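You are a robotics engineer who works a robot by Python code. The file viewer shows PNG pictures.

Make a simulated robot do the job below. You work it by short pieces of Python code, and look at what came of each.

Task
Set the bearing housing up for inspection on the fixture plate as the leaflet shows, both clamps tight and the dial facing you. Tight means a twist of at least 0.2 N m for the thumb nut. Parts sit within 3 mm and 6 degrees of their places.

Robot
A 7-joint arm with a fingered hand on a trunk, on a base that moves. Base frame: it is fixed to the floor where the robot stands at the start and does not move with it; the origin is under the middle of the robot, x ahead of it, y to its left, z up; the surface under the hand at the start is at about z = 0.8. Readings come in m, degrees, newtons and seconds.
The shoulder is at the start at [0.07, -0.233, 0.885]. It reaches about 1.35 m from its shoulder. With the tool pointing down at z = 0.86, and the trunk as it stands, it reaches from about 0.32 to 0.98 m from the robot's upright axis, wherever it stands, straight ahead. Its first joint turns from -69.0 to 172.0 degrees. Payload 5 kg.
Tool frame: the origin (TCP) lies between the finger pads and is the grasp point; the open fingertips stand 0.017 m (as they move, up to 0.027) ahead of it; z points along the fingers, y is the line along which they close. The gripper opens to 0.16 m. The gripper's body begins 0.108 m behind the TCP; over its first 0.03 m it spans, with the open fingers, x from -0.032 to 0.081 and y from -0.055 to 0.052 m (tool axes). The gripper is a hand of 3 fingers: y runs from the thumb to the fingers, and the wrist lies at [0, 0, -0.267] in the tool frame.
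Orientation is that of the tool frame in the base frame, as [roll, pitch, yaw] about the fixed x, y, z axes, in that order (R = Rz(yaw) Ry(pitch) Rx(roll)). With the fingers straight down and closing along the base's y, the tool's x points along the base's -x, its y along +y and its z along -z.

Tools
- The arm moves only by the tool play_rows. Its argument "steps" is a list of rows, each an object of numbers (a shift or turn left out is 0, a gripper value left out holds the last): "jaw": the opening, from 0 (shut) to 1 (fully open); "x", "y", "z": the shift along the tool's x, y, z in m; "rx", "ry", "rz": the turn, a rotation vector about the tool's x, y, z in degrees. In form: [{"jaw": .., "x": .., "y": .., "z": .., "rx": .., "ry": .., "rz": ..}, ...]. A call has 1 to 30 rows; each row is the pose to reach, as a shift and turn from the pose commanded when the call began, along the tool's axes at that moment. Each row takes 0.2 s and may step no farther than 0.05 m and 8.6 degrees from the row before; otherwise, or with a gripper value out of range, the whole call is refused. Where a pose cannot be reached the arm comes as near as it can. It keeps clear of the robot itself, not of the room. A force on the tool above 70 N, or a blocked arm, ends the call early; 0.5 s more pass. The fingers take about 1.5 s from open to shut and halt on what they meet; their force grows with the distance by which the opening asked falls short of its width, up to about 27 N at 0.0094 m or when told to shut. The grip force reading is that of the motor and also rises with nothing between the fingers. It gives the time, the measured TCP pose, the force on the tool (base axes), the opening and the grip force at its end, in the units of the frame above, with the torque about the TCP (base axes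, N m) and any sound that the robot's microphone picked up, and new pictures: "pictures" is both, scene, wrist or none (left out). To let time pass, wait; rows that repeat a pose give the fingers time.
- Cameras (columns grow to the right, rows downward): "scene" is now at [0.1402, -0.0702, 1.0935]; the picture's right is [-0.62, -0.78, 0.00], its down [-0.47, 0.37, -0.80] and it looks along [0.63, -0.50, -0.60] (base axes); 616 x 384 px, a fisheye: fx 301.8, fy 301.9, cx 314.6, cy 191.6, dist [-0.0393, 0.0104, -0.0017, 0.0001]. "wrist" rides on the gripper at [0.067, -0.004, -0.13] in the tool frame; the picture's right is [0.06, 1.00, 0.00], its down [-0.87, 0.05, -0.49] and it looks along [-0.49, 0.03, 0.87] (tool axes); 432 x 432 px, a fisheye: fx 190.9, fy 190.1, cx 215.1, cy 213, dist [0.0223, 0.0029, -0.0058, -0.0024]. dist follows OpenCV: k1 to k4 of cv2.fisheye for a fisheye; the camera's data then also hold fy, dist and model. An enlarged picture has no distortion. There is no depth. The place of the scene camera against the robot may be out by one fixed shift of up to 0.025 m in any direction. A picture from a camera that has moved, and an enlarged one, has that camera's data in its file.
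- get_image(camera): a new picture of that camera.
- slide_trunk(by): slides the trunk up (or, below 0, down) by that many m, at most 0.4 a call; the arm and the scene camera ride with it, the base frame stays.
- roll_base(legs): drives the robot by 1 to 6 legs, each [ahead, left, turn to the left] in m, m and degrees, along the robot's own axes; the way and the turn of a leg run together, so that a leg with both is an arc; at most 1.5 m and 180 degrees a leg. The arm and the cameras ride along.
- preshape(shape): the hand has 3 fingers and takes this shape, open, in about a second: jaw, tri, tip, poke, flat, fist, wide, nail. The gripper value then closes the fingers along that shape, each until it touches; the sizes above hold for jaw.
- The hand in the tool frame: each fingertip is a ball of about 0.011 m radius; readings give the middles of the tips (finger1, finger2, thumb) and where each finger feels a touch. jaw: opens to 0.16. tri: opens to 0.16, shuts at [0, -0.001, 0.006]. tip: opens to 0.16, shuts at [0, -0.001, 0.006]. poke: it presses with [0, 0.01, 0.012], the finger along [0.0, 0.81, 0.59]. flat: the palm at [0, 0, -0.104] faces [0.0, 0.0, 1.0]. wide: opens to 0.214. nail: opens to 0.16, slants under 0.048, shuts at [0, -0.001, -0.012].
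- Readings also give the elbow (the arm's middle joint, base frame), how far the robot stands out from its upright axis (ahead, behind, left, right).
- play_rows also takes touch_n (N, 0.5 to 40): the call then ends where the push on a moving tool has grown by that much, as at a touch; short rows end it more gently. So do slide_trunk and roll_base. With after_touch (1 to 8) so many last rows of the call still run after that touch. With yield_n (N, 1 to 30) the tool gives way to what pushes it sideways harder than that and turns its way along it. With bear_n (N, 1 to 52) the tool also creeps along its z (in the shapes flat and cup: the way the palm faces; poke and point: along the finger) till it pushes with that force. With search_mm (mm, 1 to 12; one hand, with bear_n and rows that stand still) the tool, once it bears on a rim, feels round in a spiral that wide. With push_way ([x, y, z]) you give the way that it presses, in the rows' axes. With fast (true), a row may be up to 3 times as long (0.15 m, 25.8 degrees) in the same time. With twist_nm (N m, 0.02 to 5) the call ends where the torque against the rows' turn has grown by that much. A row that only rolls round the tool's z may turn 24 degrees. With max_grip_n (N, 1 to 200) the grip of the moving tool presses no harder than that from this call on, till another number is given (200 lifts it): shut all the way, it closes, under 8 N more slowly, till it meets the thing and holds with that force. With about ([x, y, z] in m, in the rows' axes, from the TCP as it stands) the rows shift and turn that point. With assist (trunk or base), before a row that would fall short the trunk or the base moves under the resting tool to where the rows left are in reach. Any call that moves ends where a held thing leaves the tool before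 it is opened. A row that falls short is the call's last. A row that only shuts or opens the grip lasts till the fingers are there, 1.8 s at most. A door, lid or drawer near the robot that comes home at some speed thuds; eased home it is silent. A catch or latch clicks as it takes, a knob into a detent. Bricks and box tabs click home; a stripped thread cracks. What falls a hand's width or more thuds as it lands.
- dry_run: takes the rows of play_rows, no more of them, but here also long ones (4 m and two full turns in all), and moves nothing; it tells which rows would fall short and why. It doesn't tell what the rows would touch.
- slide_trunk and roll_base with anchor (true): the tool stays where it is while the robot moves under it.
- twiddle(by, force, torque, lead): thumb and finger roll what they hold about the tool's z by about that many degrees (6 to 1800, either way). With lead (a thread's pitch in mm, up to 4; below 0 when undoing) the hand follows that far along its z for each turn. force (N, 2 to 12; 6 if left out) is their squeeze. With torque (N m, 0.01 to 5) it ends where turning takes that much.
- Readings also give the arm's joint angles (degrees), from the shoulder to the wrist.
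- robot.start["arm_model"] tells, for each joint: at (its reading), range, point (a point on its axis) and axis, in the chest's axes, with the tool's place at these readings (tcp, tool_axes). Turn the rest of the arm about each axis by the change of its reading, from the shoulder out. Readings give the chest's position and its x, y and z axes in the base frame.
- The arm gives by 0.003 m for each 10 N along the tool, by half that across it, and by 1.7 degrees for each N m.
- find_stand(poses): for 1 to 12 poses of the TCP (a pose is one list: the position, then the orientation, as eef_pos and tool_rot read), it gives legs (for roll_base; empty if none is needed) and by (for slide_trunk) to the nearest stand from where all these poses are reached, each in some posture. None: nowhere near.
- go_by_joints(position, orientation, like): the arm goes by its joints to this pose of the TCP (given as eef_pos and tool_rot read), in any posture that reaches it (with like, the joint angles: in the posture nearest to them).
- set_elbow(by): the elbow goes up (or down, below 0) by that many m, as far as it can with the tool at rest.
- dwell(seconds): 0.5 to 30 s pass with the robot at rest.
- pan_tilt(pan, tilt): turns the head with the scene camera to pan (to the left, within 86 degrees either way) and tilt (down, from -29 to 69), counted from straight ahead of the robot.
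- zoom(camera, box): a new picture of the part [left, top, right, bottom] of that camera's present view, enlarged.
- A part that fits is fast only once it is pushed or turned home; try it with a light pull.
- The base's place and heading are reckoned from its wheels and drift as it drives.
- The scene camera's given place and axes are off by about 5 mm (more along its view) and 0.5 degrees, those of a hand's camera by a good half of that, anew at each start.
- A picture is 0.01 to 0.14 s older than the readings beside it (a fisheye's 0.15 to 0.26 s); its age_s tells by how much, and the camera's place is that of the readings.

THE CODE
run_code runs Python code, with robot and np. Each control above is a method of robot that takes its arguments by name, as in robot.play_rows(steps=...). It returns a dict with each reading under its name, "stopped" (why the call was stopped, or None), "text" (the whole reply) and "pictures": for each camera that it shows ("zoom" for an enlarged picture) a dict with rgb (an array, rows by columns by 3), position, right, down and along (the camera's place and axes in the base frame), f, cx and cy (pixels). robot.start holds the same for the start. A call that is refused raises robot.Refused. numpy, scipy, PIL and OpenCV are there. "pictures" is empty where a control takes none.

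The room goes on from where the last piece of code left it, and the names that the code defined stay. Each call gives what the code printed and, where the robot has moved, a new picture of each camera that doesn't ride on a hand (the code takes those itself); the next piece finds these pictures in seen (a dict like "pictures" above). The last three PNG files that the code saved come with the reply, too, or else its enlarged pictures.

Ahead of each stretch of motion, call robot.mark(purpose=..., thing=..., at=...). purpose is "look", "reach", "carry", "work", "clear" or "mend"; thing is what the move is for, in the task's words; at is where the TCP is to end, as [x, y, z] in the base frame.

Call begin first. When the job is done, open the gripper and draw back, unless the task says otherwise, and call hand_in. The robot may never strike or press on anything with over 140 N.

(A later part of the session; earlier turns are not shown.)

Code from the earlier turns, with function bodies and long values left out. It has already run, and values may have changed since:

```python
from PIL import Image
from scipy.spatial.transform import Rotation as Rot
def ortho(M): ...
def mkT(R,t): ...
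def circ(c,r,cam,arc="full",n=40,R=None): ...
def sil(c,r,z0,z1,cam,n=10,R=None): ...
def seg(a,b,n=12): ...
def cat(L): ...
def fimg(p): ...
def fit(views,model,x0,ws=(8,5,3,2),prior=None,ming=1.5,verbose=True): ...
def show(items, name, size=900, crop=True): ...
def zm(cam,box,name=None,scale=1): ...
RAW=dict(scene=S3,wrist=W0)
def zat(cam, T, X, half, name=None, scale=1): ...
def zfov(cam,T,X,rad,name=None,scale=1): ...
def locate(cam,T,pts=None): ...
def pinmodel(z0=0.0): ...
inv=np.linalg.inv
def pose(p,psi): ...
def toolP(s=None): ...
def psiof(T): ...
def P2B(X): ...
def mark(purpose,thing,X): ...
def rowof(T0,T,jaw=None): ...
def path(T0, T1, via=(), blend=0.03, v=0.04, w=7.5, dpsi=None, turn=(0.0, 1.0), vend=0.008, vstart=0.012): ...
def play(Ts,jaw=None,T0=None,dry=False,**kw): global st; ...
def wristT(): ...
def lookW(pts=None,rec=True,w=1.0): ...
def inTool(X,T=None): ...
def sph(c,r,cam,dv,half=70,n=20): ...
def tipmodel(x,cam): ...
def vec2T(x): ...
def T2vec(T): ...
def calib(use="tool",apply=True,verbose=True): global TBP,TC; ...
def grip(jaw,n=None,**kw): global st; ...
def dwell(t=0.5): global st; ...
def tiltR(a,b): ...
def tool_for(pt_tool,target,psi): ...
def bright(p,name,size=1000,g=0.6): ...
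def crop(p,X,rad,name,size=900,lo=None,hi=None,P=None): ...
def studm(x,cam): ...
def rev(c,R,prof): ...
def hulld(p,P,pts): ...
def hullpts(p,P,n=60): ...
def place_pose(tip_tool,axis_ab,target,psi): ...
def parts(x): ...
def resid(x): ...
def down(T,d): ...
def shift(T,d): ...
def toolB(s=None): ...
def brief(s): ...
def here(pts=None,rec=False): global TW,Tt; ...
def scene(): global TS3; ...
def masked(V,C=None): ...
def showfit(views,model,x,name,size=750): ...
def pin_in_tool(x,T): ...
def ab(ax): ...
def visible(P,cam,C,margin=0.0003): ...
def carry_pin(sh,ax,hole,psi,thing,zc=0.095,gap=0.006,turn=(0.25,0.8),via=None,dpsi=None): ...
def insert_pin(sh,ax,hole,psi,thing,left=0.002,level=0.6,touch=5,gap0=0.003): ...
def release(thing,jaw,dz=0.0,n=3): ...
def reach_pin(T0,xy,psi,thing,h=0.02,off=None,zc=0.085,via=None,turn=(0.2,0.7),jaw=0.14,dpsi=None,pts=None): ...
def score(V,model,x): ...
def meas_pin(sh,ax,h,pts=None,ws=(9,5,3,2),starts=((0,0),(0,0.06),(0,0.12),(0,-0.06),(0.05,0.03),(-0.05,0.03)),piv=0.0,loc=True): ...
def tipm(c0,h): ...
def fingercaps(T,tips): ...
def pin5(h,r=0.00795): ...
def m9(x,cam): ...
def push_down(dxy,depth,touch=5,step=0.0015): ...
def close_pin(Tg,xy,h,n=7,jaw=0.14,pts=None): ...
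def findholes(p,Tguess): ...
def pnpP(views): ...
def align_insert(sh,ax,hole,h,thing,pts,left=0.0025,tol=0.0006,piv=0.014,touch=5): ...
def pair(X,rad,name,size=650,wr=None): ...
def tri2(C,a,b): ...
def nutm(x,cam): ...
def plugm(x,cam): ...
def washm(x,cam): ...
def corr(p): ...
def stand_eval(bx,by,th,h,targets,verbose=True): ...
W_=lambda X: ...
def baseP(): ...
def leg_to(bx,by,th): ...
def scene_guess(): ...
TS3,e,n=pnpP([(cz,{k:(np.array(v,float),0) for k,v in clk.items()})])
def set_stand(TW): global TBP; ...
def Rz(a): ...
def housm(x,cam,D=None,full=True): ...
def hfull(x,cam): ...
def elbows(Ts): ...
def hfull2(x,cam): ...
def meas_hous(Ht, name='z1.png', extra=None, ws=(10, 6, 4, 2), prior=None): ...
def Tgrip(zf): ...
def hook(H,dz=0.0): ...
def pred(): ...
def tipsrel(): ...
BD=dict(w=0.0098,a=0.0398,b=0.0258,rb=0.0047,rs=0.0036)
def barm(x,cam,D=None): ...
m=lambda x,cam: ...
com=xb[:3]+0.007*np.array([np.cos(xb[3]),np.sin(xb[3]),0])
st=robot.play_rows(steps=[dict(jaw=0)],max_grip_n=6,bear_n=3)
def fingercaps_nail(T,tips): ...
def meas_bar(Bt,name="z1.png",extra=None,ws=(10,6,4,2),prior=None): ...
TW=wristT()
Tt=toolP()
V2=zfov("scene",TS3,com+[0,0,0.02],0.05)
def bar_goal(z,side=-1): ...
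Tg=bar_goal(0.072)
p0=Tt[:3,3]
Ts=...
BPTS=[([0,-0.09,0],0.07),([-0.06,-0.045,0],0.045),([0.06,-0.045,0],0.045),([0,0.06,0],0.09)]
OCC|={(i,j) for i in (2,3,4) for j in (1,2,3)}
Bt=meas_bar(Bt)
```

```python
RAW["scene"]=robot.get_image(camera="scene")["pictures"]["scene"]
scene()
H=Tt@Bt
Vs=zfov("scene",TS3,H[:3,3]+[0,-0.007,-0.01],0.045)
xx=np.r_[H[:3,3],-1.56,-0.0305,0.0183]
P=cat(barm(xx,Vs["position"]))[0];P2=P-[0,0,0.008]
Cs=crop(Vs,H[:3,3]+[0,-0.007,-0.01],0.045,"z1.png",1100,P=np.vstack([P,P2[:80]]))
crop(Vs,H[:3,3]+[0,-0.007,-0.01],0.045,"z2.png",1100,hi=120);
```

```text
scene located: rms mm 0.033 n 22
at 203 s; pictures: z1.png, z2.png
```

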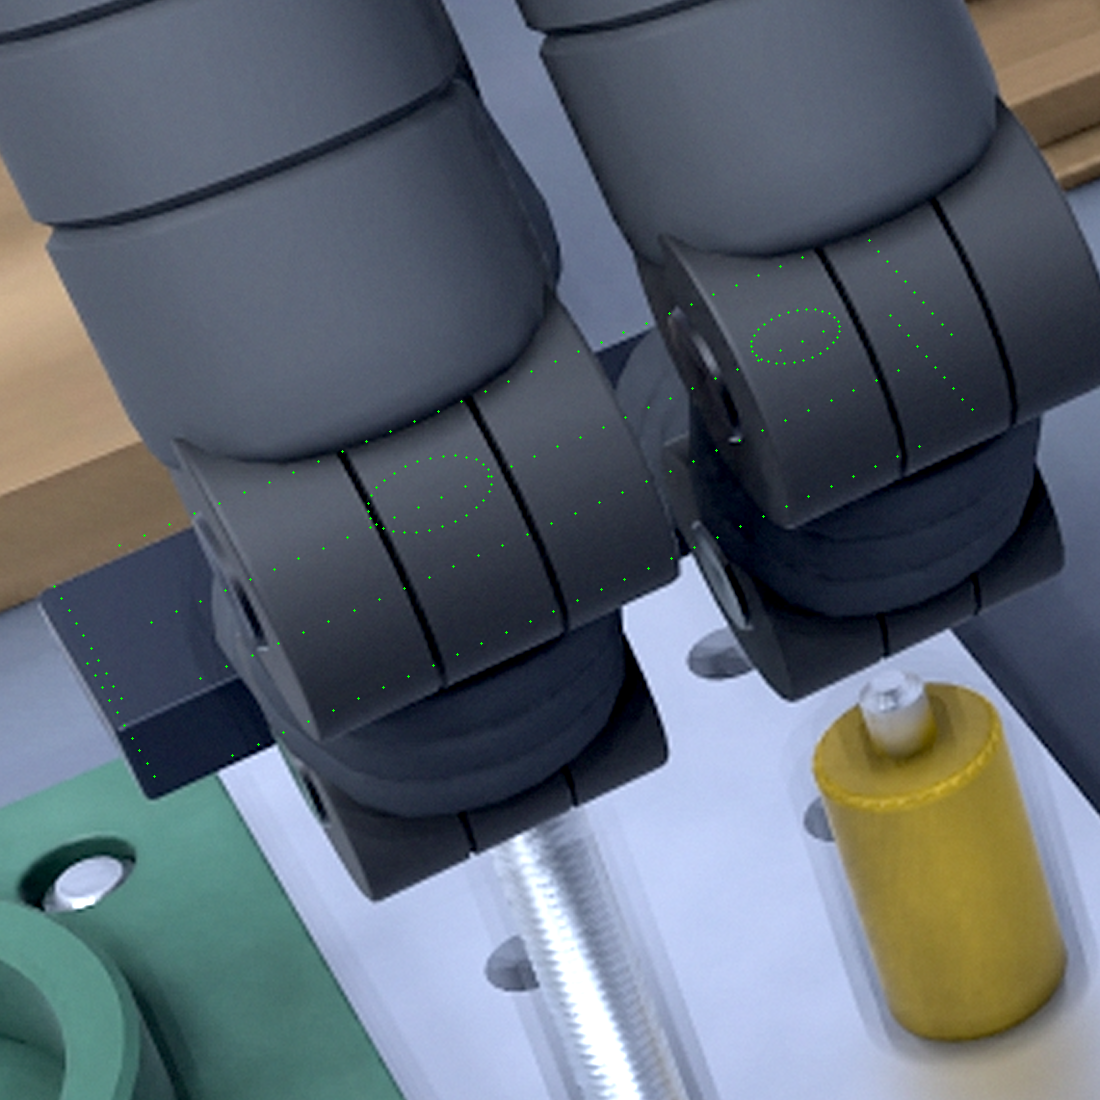

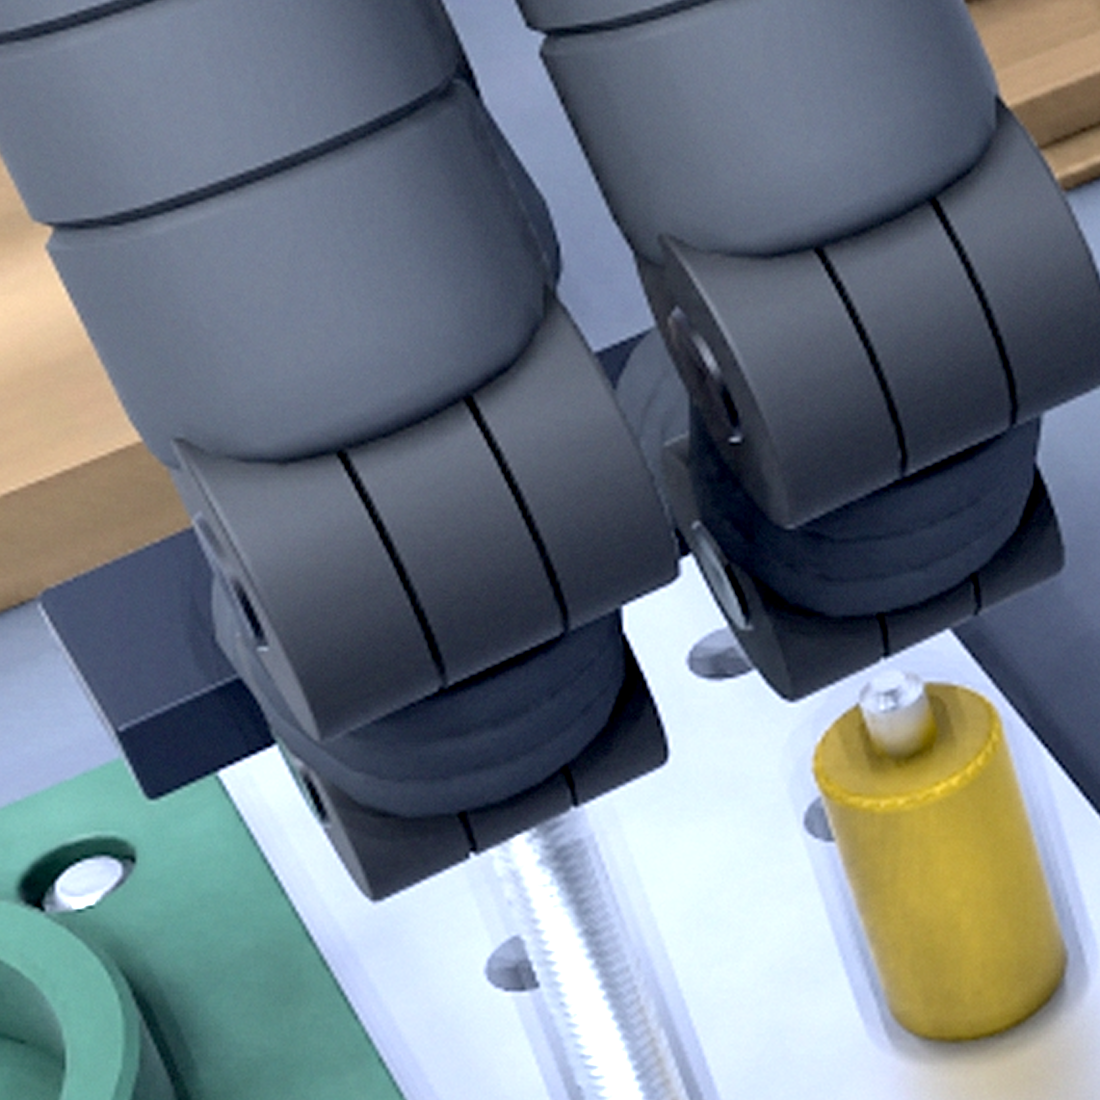

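```python
def barm2(x,cam):
    if np.linalg.norm(cam-np.array(x[:3]))<0.3: return barm(x,cam)
    R=tiltR(x[4],x[5])@Rz(x[3]);c=np.array(x[:3]);W_=lambda v:c+R@np.array(v,float);w,a,b=0.0099,0.04,0.026;cl=R.T@(cam-c);s=np.sign(cl[1])
    L=[seg(W_([u0,yy,zz]),W_([u1,yy,zz]),n=n) for u0,u1,n in BVIS for yy,zz in ((w*s,0),(-w*s,0),(w*s,-0.008))]
    L+=[seg(W_([-b,w,0]),W_([-b,-w,0]),n=16),seg(W_([-b,w*s,0]),W_([-b,w*s,-0.008]),n=8)]
    return L
BVIS=[(-0.026,-0.014,14)]
def meas_bar2(Bt,name="z1.png",ws=(8,5,3,2),prior=None):
    H=Tt@Bt;u=H[:3,2];a_=ab(u);yaw=Rot.from_matrix(tiltR(*a_).T@H[:3,:3]).as_rotvec()[2]
    V=masked([zfov("wrist",TW,H[:3,3]+H[:3,0]*0.007,0.042)],fingercaps_nail(Tt,st["fingertips"]))+[zfov("scene",TS3,H[:3,3]+H[:3,0]*0.007,0.045)]
    x=fit(V,barm2,np.r_[H[:3,3],yaw,a_],ws=ws,prior=prior);showfit(V,barm2,x,name,750)
    H=mkT(tiltR(x[4],x[5])@Rz(x[3]),x[:3]);Bt=inv(Tt)@H
    print("bar in P",x[:3],"small hole",(H@[0.03,0,0,1])[:3],"yaw %.2f"%np.degrees(x[3]),"tilt",np.degrees(x[4:6]).round(2),"in tool",Bt[:3,3],Bt[:3,0],Bt[:3,2]);return Bt
Bt=meas_bar2(Bt)
```

```text
fit inl 0.56 med 0.76 [ 0.0009 -0.06    0.0715 -1.5652 -0.0403 -0.0077]
bar in P [ 0.0009 -0.06    0.0715] small hole [ 0.001  -0.09    0.0713] yaw -89.68 tilt [-2.31 -0.44] in tool [-0.0076 -0.0026 -0.0007] [0.9995 0.0021 0.0319] [ 0.0319  0.0186 -0.9993]
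at 203 s; pictures: z1.png
```

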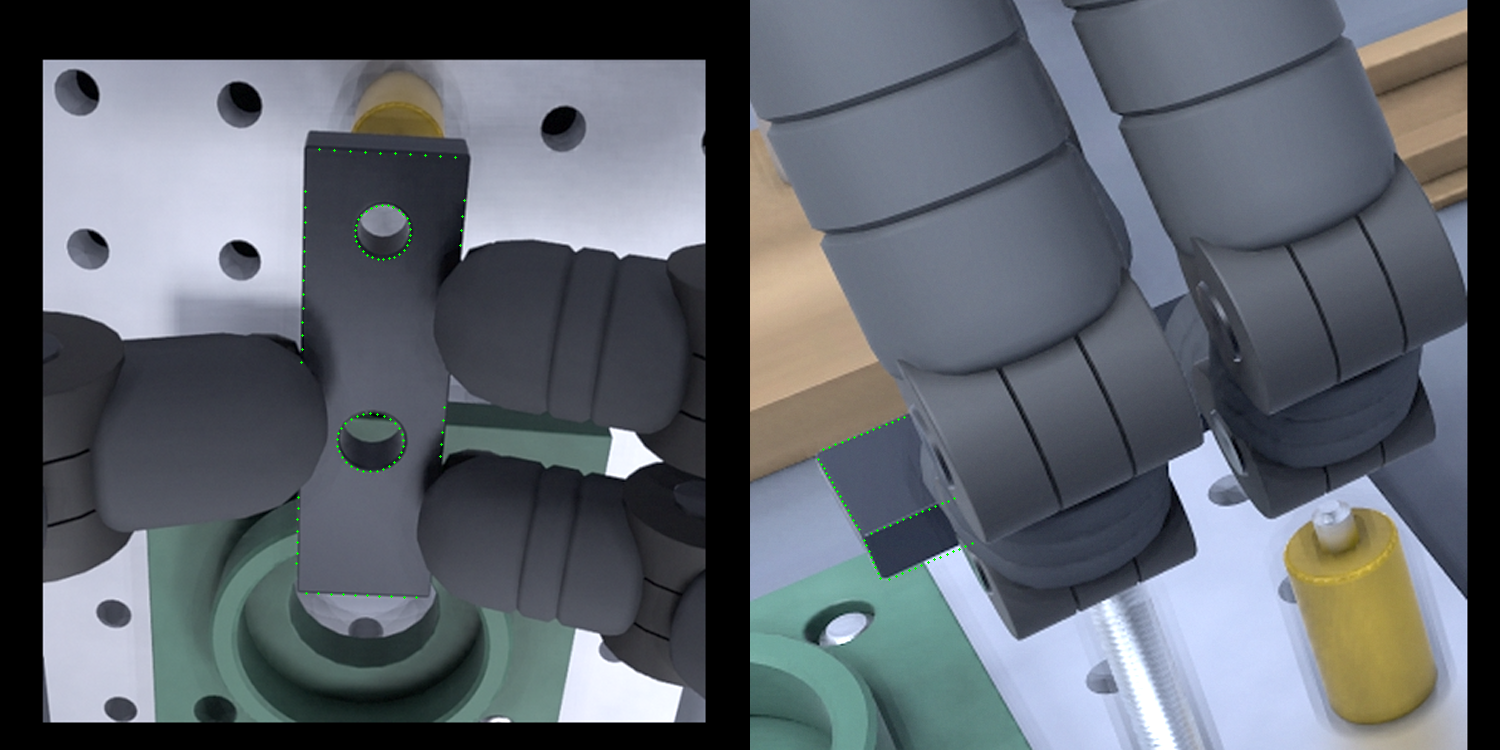

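```python
BD.update(w=0.00995,a=0.0401,b=0.0261)
Bt0=Bt.copy()
Bt[:3,:3]=ortho(0.7*Bt[:3,:3]+0.3*np.array([[0.9996,0.003,0.0282],[0.0030,-0.9998,-0.02],[0.0283,0.0199,-0.9994]]).T*np.array([[1,1,1],[1,1,-1],[1,-1,1]]))
print(Bt[:3,:3])
Tg=bar_goal(0.0678);play([Tg],T0=Tt);dwell()
def fresh():
    RAW["wrist"]=robot.get_image(camera="wrist")["pictures"]["wrist"];RAW["scene"]=robot.get_image(camera="scene")["pictures"]["scene"]
fresh();here(BPTS,True);scene();Bt=meas_bar2(Bt0)
```

```text
[[ 0.9995  0.0027  0.0308]
 [ 0.0025 -1.      0.0071]
 [ 0.0308 -0.007  -0.9995]]
t 203.7 P [-0.0032 -0.0663  0.0678] psi 89.5 tilt [-0.31 -2.02] F [ 0.4 -1.4 -0.3] M [ 0.03 -0.02  0.  ] w 0.0088 grip 5.8 q [142   9 -96 118 -66  45 -11] STOP: None
    ['touch: [[0.0143, 0.0065, -0.0021], [-0.0155, 0.0053, -0.0024], [0.001, -0.0139, -0.0003]]']
t 204.2 P [-0.0033 -0.0661  0.0679] psi 89.6 tilt [-0.32 -2.02] F [ 0.2  0.1 -1. ] M [-0.04 -0.   -0.03] w 0.0088 grip 6.0 q [142   9 -96 118 -66  45 -11] STOP: None
    ['touch: [[0.0134, 0.0067, -0.0023], [-0.0158, 0.0055, -0.0019], [0.0011, -0.0138, -0.0005]]']
wrist located: rms mm 0.021 n 15
   tool (camera) [-0.003  -0.0676  0.0669] psi 89.64 tilt [-0.38 -1.95] minus reading mm [ 0.2 -1.5 -1. ]
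scene located: rms mm 0.025 n 18
  fit inl 0.54 med 0.56 [-0.0003 -0.0602  0.0676 -1.5795 -0.0152  0.0086]
bar in P [-0.0003 -0.0602  0.0676] small hole [-0.0006 -0.0902  0.0678] yaw -90.50 tilt [-0.87  0.49] in tool [-0.0074 -0.0026 -0.0009] [0.9997 0.0023 0.0256] [ 0.0256  0.0217 -0.9994]
at 204 s; pictures: scene, z1.png
```

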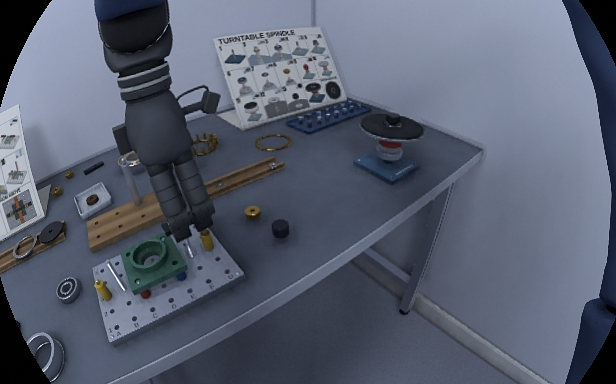

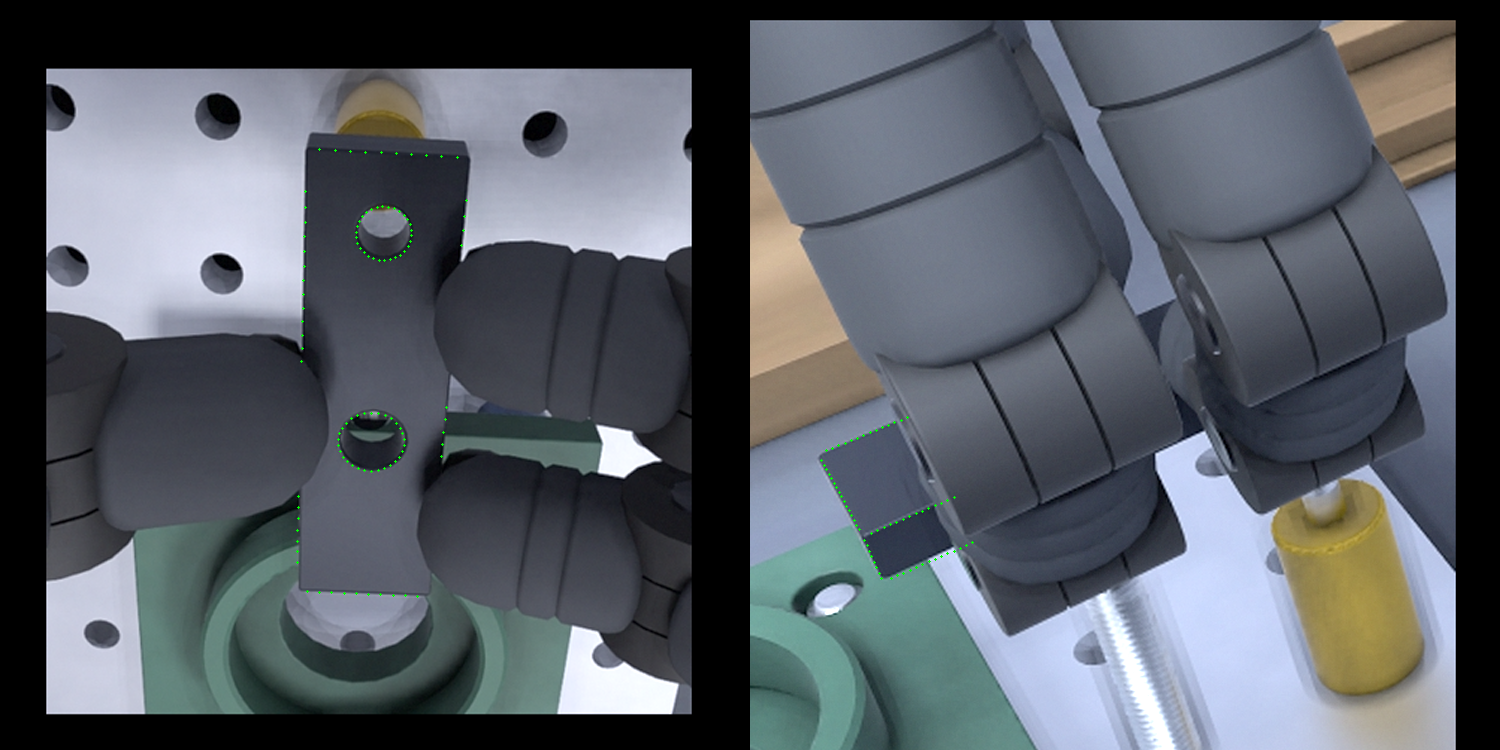

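```python
H=Tt@Bt
D=mkT(Rz(np.radians(0.35)),[0,-0.06,0])@mkT(np.eye(3),[0.0002,0.06+0.0001,0])
T1=D@Tt
Ts=[shift(T1,[0,0,-z]) for z in (0,0.0015,0.003,0.005,0.008,0.012,0.016,0.019,0.021,0.023,0.025,0.027,0.0285,0.030)]
play(Ts,T0=Tt,touch_n=3);dwell()
fresh();here(BPTS,True);scene();Bt=meas_bar2(Bt)
```

```text
t 207.4 P [-0.0021 -0.0667  0.0378] psi 90.0 tilt [-0.39 -1.87] F [1.  2.1 0.9] M [0.03 0.03 0.01] w 0.0088 grip 6.1 q [140   9 -97 120 -65  42 -10] STOP: None
    ['touch: [[0.0154, 0.006, -0.0017], [-0.0145, 0.0063, -0.0026], [0.0, -0.0138, -0.0014]]']
t 207.9 P [-0.0022 -0.0667  0.0377] psi 90.0 tilt [-0.39 -1.85] F [1.7 1.8 0.6] M [0.04 0.02 0.  ] w 0.0088 grip 6.2 q [140   9 -97 120 -65  42 -10] STOP: None
    ['touch: [[0.0148, 0.0057, -0.0015], [-0.0146, 0.0062, -0.0022], [-0.0013, -0.014, -0.0017]]']
wrist located: rms mm 0.024 n 13
   tool (camera) [-0.0033 -0.0673  0.0369] psi 90.14 tilt [-0.39 -1.81] minus reading mm [-1.1 -0.6 -0.8]
scene located: rms mm 0.046 n 20
  fit inl 0.56 med 0.60 [-0.0007 -0.0596  0.0376 -1.5649 -0.0045 -0.021 ]
bar in P [-0.0007 -0.0596  0.0376] small hole [-0.0005 -0.0896  0.0369] yaw -89.66 tilt [-0.26 -1.2 ] in tool [-0.0076 -0.0026 -0.0009] [ 0.9986 -0.0038  0.0524] [ 0.0525  0.0113 -0.9986]
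at 208 s; pictures: scene, z1.png
```

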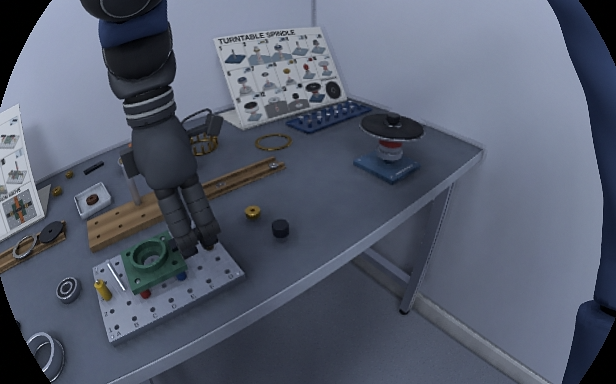

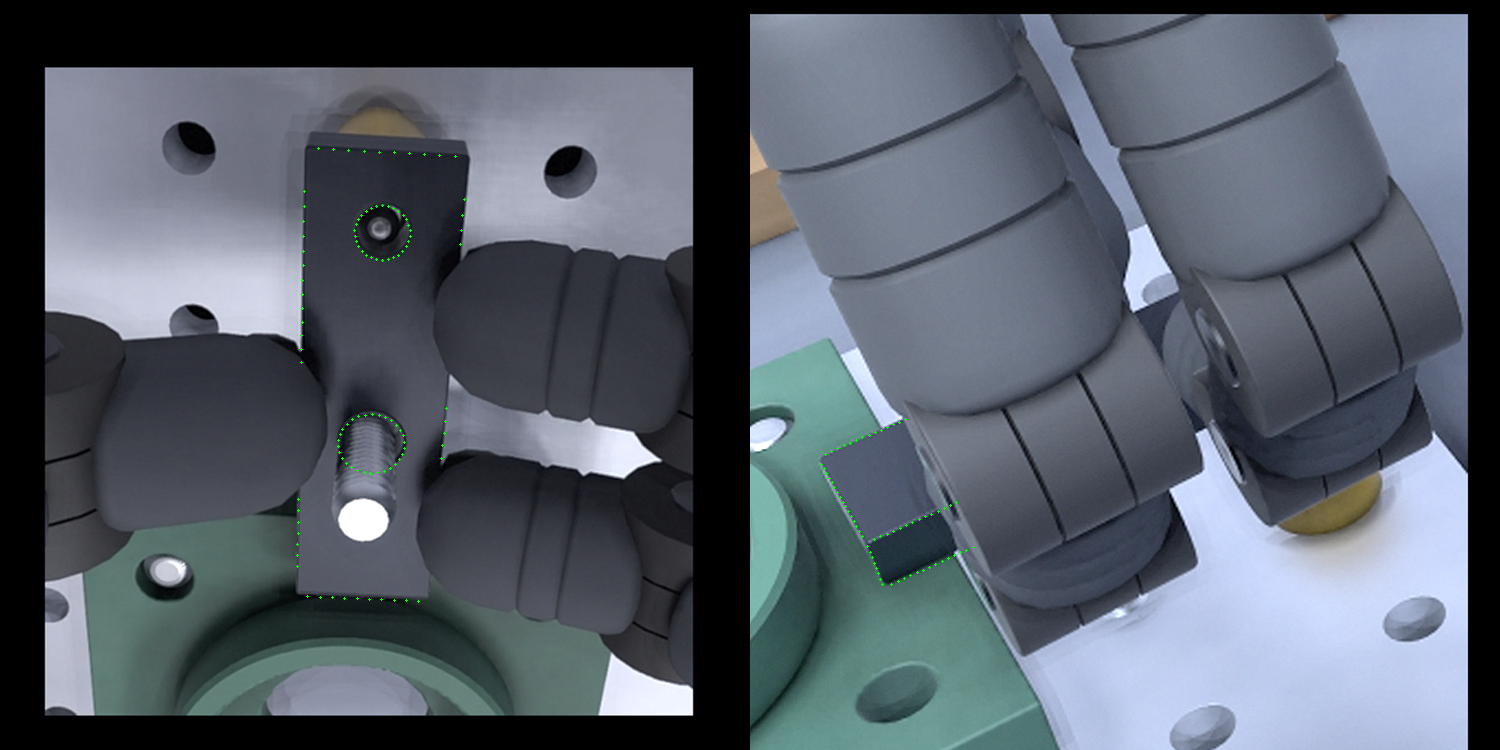

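```python
for nm,X,r in (("z1.png",[0.1597,-0.1855,-0.008],0.05),("z2.png",[0.1419,-0.3041,0],0.05)):
    V=[zfov("scene",TS3,X,r),zfov("wrist",TW,X,r)]
    C=[crop(p,X,r,None,750) for p in V];Image.fromarray(np.hstack([c["rgb"] for c in C])).save(nm)
    globals()["C_"+nm[:2]]=C
V=zfov("wrist",TW,[0,-0.06,0.048],0.015);Cst=crop(V,[0,-0.06,0.048],0.015,"z3.png",900)
```

```text
code28:6: RuntimeWarning: invalid value encountered in divide
  im=(np.clip((im-lo)/(hi-lo),0,1)**0.8*255).astype(np.uint8)
code28:6: RuntimeWarning: invalid value encountered in cast
  im=(np.clip((im-lo)/(hi-lo),0,1)**0.8*255).astype(np.uint8)
at 208 s; pictures: z1.png, z2.png, z3.png
```

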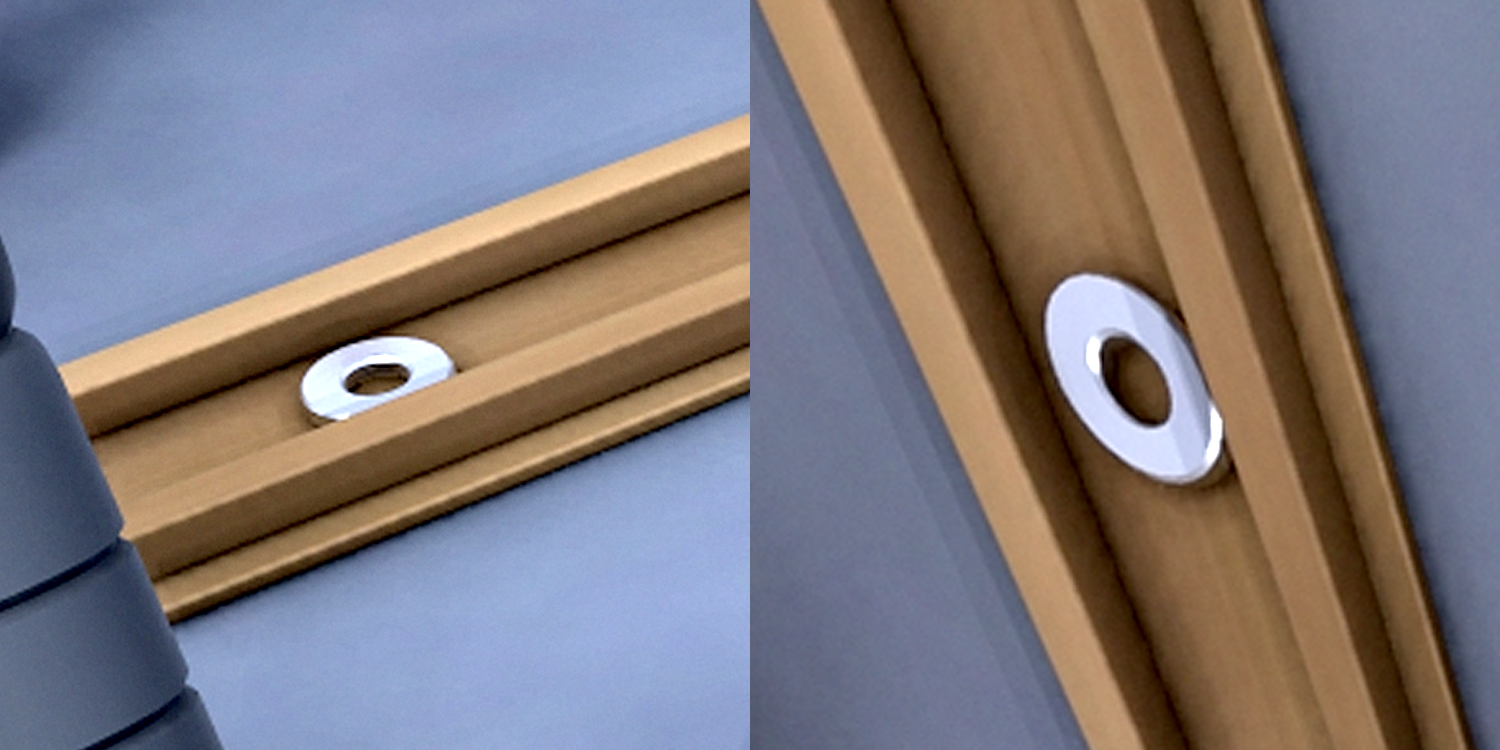

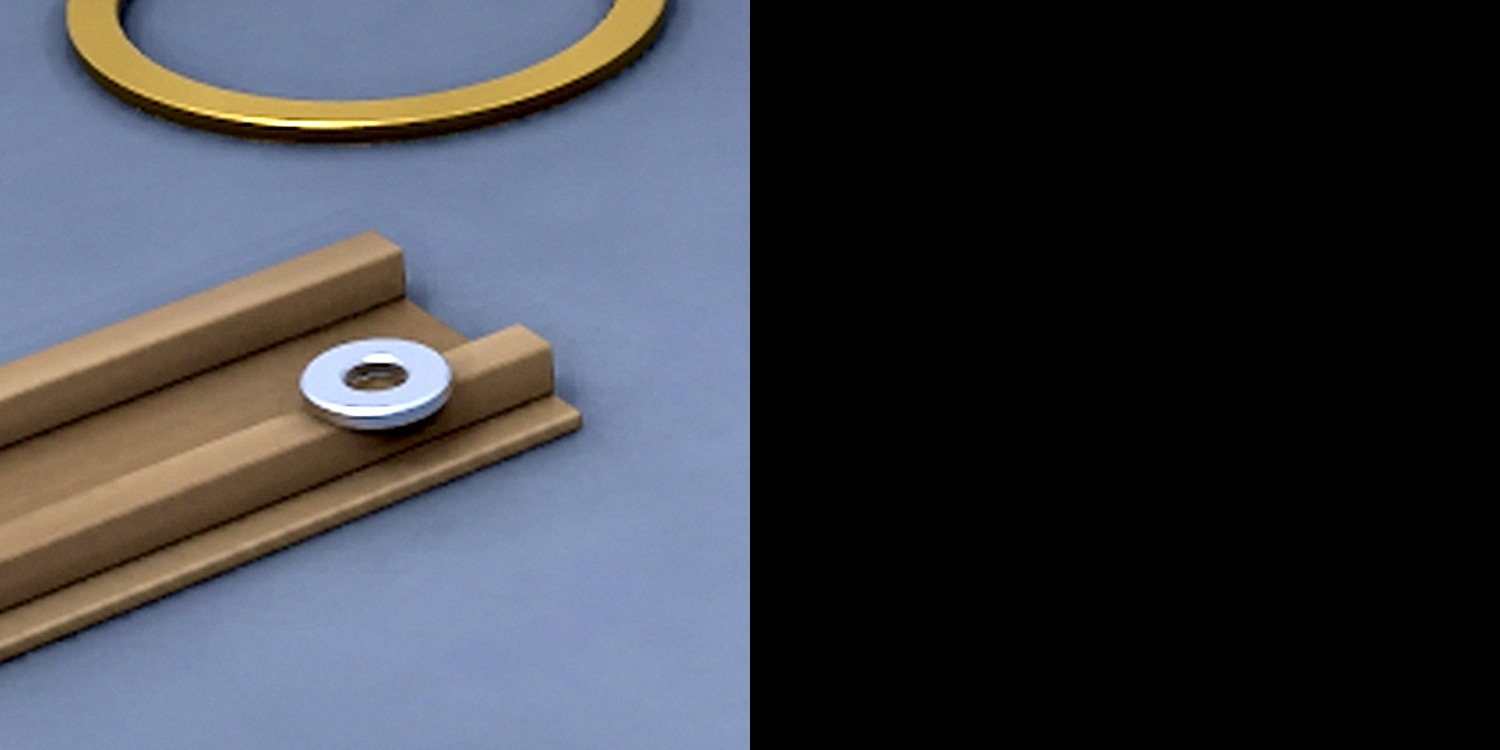

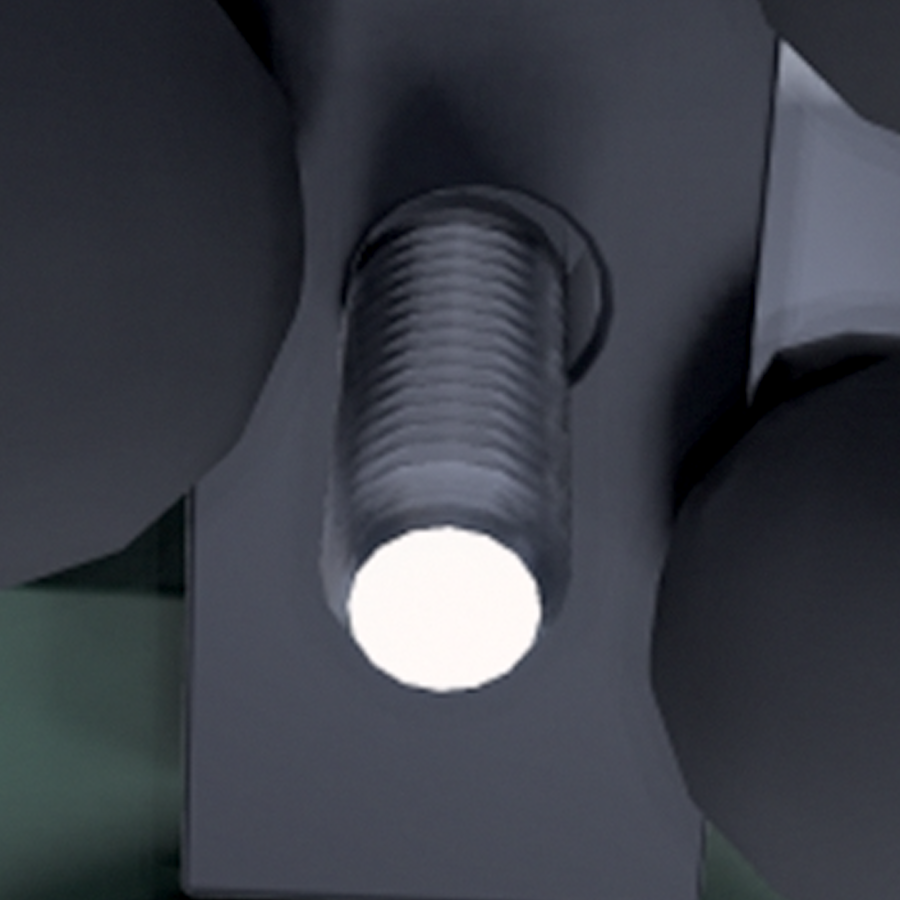

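```python
Vw_w1=zfov("wrist",TW,[0.1597,-0.1655,-0.008],0.07)
mark("clear","clamp bar",Tt[:3,3]+[0,0,0.10])
play([Tt],[0.19],T0=Tt)
Tup=pose(Tt[:3,3]+[0.02,0.0,0.11],90)
Ts=path(Tt,Tup,via=[Tt[:3,3]+[0,0,0.06]],v=0.03,vstart=0.006,turn=(0.3,1));play(Ts,T0=Tt);dwell()
fresh();here([([0,-0.075,0],0.07),([-0.06,0,0],0.07),([0.06,0,0],0.07),([0,0.075,0],0.07)],True);scene()
V,C=pair([0.16,-0.16,-0.008],0.07,"z1.png",800)
V_,C_=pair([0,-0.04,0.03],0.07,"z2.png",700)
```

```text
t 209.3 P [-0.0025 -0.0671  0.0376] psi 90.0 tilt [-0.39 -1.91] F [0.8 0.4 0.3] M [-0.01  0.    0.  ] w 0.0305 grip 0.1 q [140   9 -97 120 -65  42 -10] STOP: None
t 211.1 P [ 0.016  -0.0666  0.1481] psi 90.1 tilt [ 0.02 -0.25] F [-0.   0.7  0.6] M [ 0.01 -0.01 -0.01] w 0.0309 grip 0.0 q [147   9 -97 111 -69  52 -19] STOP: None
t 211.6 P [ 0.016  -0.0664  0.148 ] psi 90.1 tilt [ 0.05 -0.28] F [0.1 0.1 0.1] M [-0.01  0.01  0.01] w 0.0309 grip 0.1 q [147   9 -97 111 -69  52 -19] STOP: None
wrist located: rms mm 0.041 n 17
   tool (camera) [ 0.0153 -0.0665  0.1478] psi 90.16 tilt [ 0.16 -0.21] minus reading mm [-0.7 -0.1 -0.2]
scene located: rms mm 0.043 n 21
at 212 s; pictures: scene, z1.png, z2.png
```

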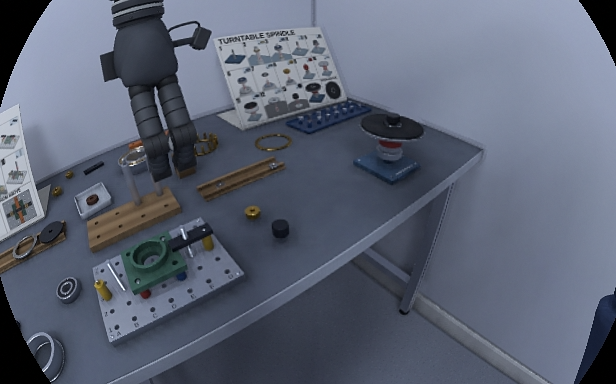

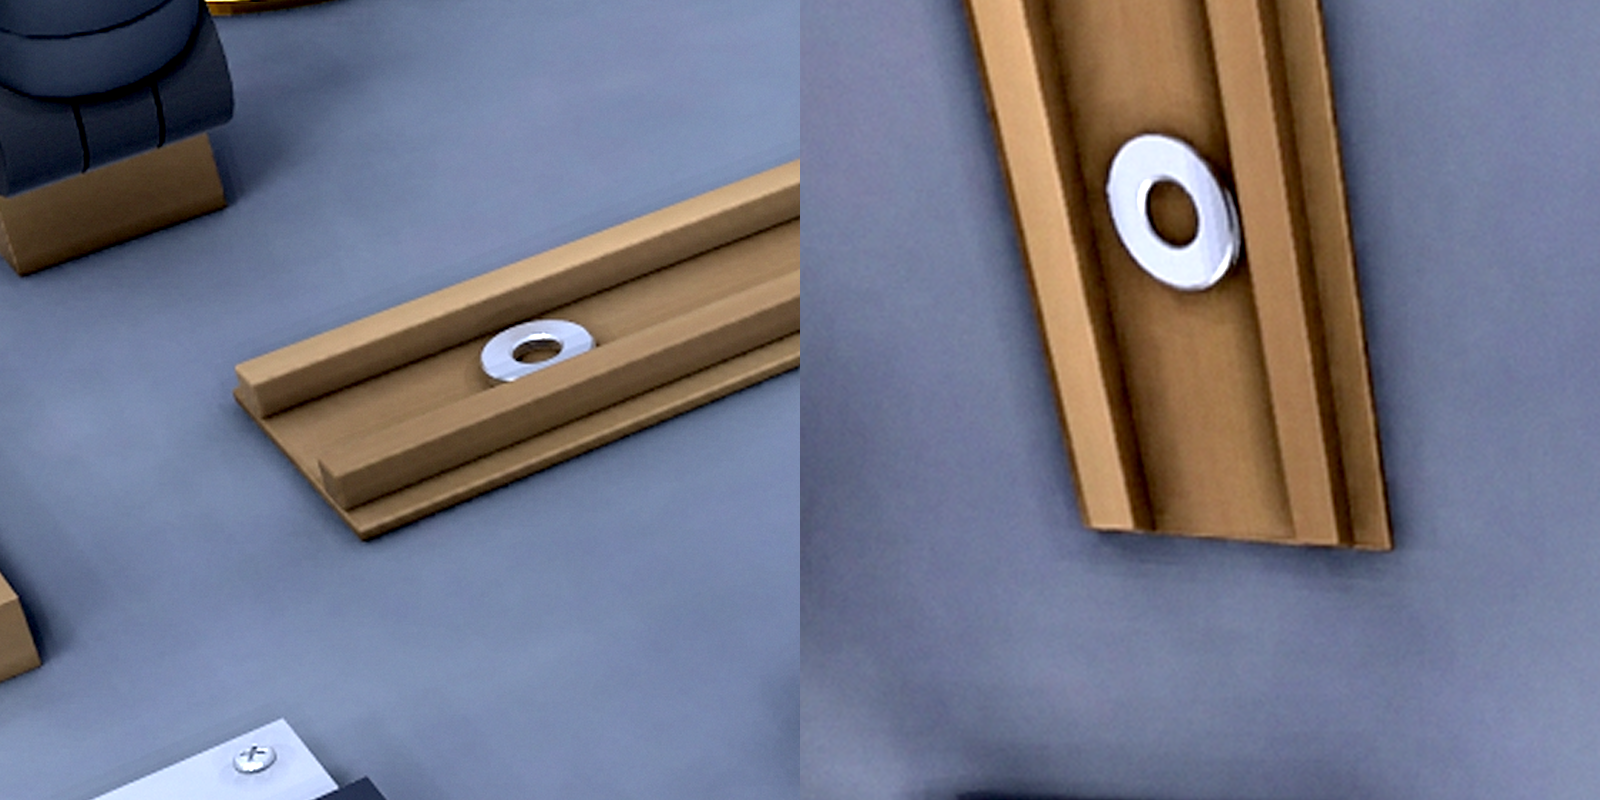

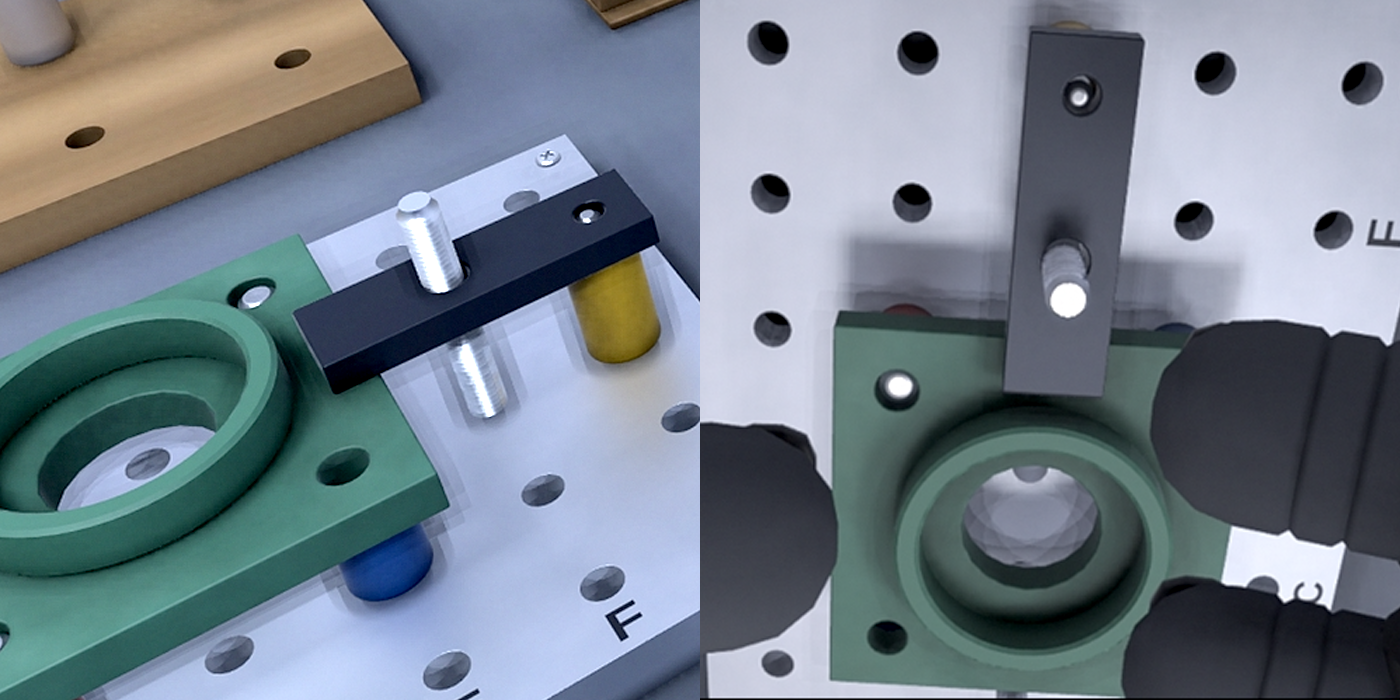

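```python
for nm,a,b in [("back rail outer top",(236,364),(1089,527)),("back rail inner top",(256,383),(1135,530)),("back rail inner floor",(264,418),(1156,530)),("front rail inner top",(318,459),(1296,541)),("front rail outer top",(338,481),(1339,544)),("front rail outer floor",(345,509),(1354,546)),("base front top",(364,533),(1388,548)),("washer hole",(538,348),(1171,210))]:
    print(nm,tri2(C,a,b))
def chanm(x,cam):
    x0,y0,yaw,wi,wo,zt,zf,wb=x;R=Rz(yaw);W_=lambda v:np.array([x0,y0,0])+R@np.array(v,float)
    Ls=[(wo,zt),(wi,zt),(wi,zf),(-wi,zt),(-wo,zt),(-wo,zf),(-wb,zf)]
    L=[seg(W_([a,-0.002,z]),W_([a,-0.075,z]),n=30) for a,z in Ls]
    L+=[seg(W_([wo,0,zt]),W_([wi,0,zt]),n=6),seg(W_([-wo,0,zt]),W_([-wi,0,zt]),n=6)]
    return L
```

```text
back rail outer top (array([ 0.1815, -0.1402, -0.0026]), np.float64(0.23))
back rail inner top (array([ 0.1733, -0.1404, -0.0025]), np.float64(0.38))
back rail inner floor (array([ 0.1739, -0.1406, -0.0102]), np.float64(0.05))
front rail inner top (array([ 0.1457, -0.1403, -0.0037]), np.float64(0.02))
front rail outer top (array([ 0.1382, -0.1404, -0.0043]), np.float64(0.13))
front rail outer floor (array([ 0.138 , -0.1403, -0.0099]), np.float64(0.03))
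base front top (array([ 0.1326, -0.1406, -0.012 ]), np.float64(0.22))
washer hole (array([ 0.1589, -0.1855, -0.0073]), np.float64(0.11))
at 212 s; pictures: none, as the robot has not moved
```

```python
xc=fit(V,chanm,[0.1597,-0.1404,0,0.014,0.022,-0.003,-0.011,0.027],ws=(4,3,2));showfit(V,chanm,xc,"z1.png",800);print(xc*1000)
TARG=[("bar1",[0.5146,0.081,-0.013],106.6),("bar1up",[0.5146,0.081,0.08],106.6),("B3",[0,0.067,0.037],90),("B3up",[0,0.067,0.09],90),
("w1",[0.16,-0.186,-0.011],0),("w1b",[0.16,-0.12,-0.013],0),("w2",[0.142,-0.304,-0.005],90),("w2b",[0.142,-0.304,-0.005],0),("F3",[0,-0.06,0.045],90),("nut1",[0.035,-0.19,-0.01],90),("nut2",[0.536,0.164,-0.01],90),
("brg",[0.062,0.168,-0.01],90),("plug",[-0.041,-0.196,0.0],90),("post",[0.204,-0.065,0.07],90),("D1",[-0.06,0,0.10],90),("bridge",[0.54,-0.119,-0.01],90),("dialhi",[0,0,0.22],90),("dial",[0.275,-0.145,0.07],0)]
for s in [(-0.44,0.21,-5),(-0.46,0.20,-8),(-0.47,0.16,-5),(-0.47,0.10,0)]:
    print(s);stand_eval(*s,0.884,TARG)
```

```text
fit inl 0.93 med 0.20 [ 0.1598 -0.14    0.0001  0.014   0.0219 -0.0031 -0.0106  0.0286]
[ 159.7529 -140.0269    0.0538   14.0237   21.9288   -3.084   -10.6382   28.6211]
(-0.44, 0.21, -5)
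  bar1     err 0.000 [ 123    2 -134   57  -74   51  -63] elbow [ 0.09 -0.06  0.36]
  bar1up   err 0.000 [ 129   -4 -147   51  -72   66  -67] elbow [ 0.06 -0.01  0.4 ]
  B3       err 0.000 [ 143   37 -103  137  -70   43    8] elbow [-0.13 -0.35  0.45]
  B3up     err 0.000 [ 148   36 -103  133  -72   49    4] elbow [-0.17 -0.35  0.47]
  w1       err 0.000 [ 143   50 -127  117  -82   31   53] elbow [-0.18 -0.46  0.37]
  w1b      err 0.000 [ 141   45 -124  119  -78   32   62] elbow [-0.15 -0.43  0.39]
  w2       err 0.000 [ 152   55 -140  112  -84   31  -51] elbow [-0.25 -0.49  0.36]
  w2b      err 0.000 [ 152   55 -140  113  -84   31   39] elbow [-0.25 -0.49  0.36]
  F3       err 0.000 [ 150   49 -112  137  -79   44  -10] elbow [-0.22 -0.44  0.41]
  nut1     err 0.000 [ 153   58 -129  132  -84   34  -30] elbow [-0.27 -0.5   0.35]
  nut2     err 0.000 [ 122   -8 -141   48  -70   60  -44] elbow [0.1  0.03 0.34]
  brg      err 0.000 [ 137   24 -105  128  -65   36   12] elbow [-0.04 -0.25  0.45]
  plug     err 0.000 [ 166   62 -135  140  -84   39  -28] elbow [-0.34 -0.51  0.35]
  post     err 0.000 [ 145   35 -125  110  -77   41  -30] elbow [-0.13 -0.35  0.45]
  D1       err 0.000 [ 153   45 -101  139  -77   54    1] elbow [-0.23 -0.42  0.45]
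  bridge   err 0.000 [ 121    9 -143   48  -78   53  -66] elbow [ 0.09 -0.14  0.34]
  dialhi   err 0.000 [ 165   36 -116  122  -83   61  -20] elbow [-0.28 -0.34  0.53]
  dial     err 0.000 [ 143   35 -131   98  -79   41   46] elbow [-0.12 -0.35  0.44]
(-0.46, 0.2, -8)
  bar1     err 0.000 [ 122   -6 -141   48  -71   59  -65] elbow [ 0.07 -0.02  0.34]
  bar1up   err 0.035 [ 122  -12 -147   33  -84   70  -86] elbow [0.07 0.03 0.34]
  B3       err 0.000 [ 142   32 -104  133  -69   42    5] elbow [-0.16 -0.34  0.46]
  B3up     err 0.000 [ 147   32 -104  129  -71   48    2] elbow [-0.19 -0.34  0.49]
  w1       err 0.000 [ 140   44 -126  113  -79   32   53] elbow [-0.19 -0.44  0.39]
  w1b      err 0.000 [ 138   40 -123  115  -76   33   61] elbow [-0.16 -0.41  0.4 ]
  w2       err 0.000 [ 144   51 -132  109  -84   30  -51] elbow [-0.25 -0.49  0.36]
  w2b      err 0.000 [ 144   51 -132  109  -84   30   39] elbow [-0.25 -0.49  0.36]
  F3       err 0.000 [ 147   44 -112  133  -77   43  -12] elbow [-0.24 -0.43  0.43]
  nut1     err 0.000 [ 146   54 -123  129  -83   33  -30] elbow [-0.27 -0.5   0.36]
  nut2     err 0.007 [ 117  -17 -147   32  -78   68  -55] elbow [0.08 0.08 0.28]
  brg      err 0.000 [ 136   19 -106  124  -65   36    9] elbow [-0.07 -0.24  0.46]
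  plug     err 0.000 [ 155   59 -125  137  -84   37  -27] elbow [-0.34 -0.52  0.35]
  post     err 0.000 [ 143   30 -124  106  -75   42  -31] elbow [-0.15 -0.33  0.46]
  D1       err 0.000 [ 151   41 -103  136  -75   52   -1] elbow [-0.25 -0.41  0.46]
  bridge   err 0.016 [ 115   -1 -147   30  -84   61  -78] elbow [ 0.1  -0.08  0.28]
  dialhi   err 0.000 [ 162   33 -115  118  -80   60  -21] elbow [-0.3  -0.33  0.54]
  dial     err 0.000 [ 141   29 -131   93  -77   42   45] elbow [-0.13 -0.33  0.45]
(-0.47, 0.16, -5)
  bar1     err 0.000 [ 121   -6 -143   47  -71   60  -63] elbow [ 0.07 -0.03  0.34]
  bar1up   err 0.030 [ 122  -11 -147   34  -84   70  -82] elbow [0.06 0.01 0.34]
  B3       err 0.000 [ 142   30 -104  132  -68   42    9] elbow [-0.13 -0.35  0.47]
  B3up     err 0.000 [ 146   30 -104  128  -70   48    6] elbow [-0.16 -0.35  0.49]
  w1       err 0.000 [ 140   44 -125  115  -79   32   58] elbow [-0.17 -0.47  0.39]
  w1b      err 0.000 [ 139   39 -122  116  -75   33   65] elbow [-0.14 -0.43  0.4 ]
  w2       err 0.000 [ 145   52 -132  112  -84   31  -46] elbow [-0.23 -0.52  0.36]
  w2b      err 0.000 [ 145   52 -132  112  -84   31   44] elbow [-0.23 -0.52  0.36]
  F3       err 0.000 [ 147   43 -111  134  -76   43   -6] elbow [-0.21 -0.45  0.43]
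  nut1     err 0.000 [ 146   53 -122  131  -82   34  -24] elbow [-0.24 -0.52  0.36]
  nut2     err 0.018 [ 116  -17 -147   29  -81   69  -56] elbow [0.08 0.06 0.27]
  brg      err 0.000 [ 136   18 -106  122  -64   36   12] elbow [-0.05 -0.25  0.46]
  plug     err 0.000 [ 152   58 -121  139  -84   38  -21] elbow [-0.3  -0.55  0.35]
  post     err 0.000 [ 143   30 -124  106  -75   42  -27] elbow [-0.13 -0.35  0.46]
  D1       err 0.000 [ 150   39 -101  135  -74   52    4] elbow [-0.22 -0.42  0.47]
  bridge   err 0.001 [ 116    1 -147   34  -84   60  -73] elbow [ 0.09 -0.11  0.29]
  dialhi   err 0.000 [ 162   32 -114  118  -79   60  -16] elbow [-0.28 -0.35  0.54]
  dial     err 0.000 [ 141   29 -130   94  -77   42   49] elbow [-0.11 -0.36  0.45]
(-0.47, 0.1, 0)
  bar1     err 0.000 [ 122   -3 -140   49  -73   57  -60] elbow [ 0.09 -0.07  0.34]
  bar1up   err 0.050 [ 121  -10 -147   32  -84   68  -83] elbow [ 0.08 -0.01  0.33]
  B3       err 0.000 [ 142   28 -103  131  -67   42   17] elbow [-0.08 -0.37  0.47]
  B3up     err 0.000 [ 146   28 -102  128  -69   48   13] elbow [-0.11 -0.37  0.49]
  w1       err 0.000 [ 141   46 -124  118  -79   32   65] elbow [-0.13 -0.51  0.38]
  w1b      err 0.000 [ 139   40 -121  119  -76   33   73] elbow [-0.1  -0.47  0.4 ]
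  w2       err 0.000 [ 149   54 -133  117  -84   31  -38] elbow [-0.2  -0.57  0.36]
  w2b      err 0.000 [ 149   54 -133  117  -84   31   52] elbow [-0.2  -0.57  0.36]
  F3       err 0.000 [ 146   42 -108  135  -74   44    3] elbow [-0.15 -0.48  0.44]
  nut1     err 0.000 [ 146   54 -119  135  -82   35  -15] elbow [-0.19 -0.56  0.36]
  nut2     err 0.013 [ 115  -15 -147   29  -83   67  -54] elbow [0.09 0.04 0.27]
  brg      err 0.000 [ 136   16 -106  121  -64   36   17] elbow [-0.01 -0.25  0.46]
  plug     err 0.000 [ 150   58 -114  143  -84   41  -10] elbow [-0.23 -0.59  0.35]
  post     err 0.000 [ 144   31 -123  108  -75   42  -20] elbow [-0.09 -0.39  0.46]
  D1       err 0.000 [149  37 -98 136 -72  52  14] elbow [-0.16 -0.44  0.47]
  bridge   err 0.000 [ 121    7 -144   46  -77   55  -59] elbow [ 0.09 -0.18  0.33]
  dialhi   err 0.000 [ 161   31 -111  119  -78   61   -7] elbow [-0.23 -0.39  0.54]
  dial     err 0.000 [ 142   32 -130   98  -77   41   56] elbow [-0.08 -0.4   0.45]
at 212 s; pictures: z1.png
```

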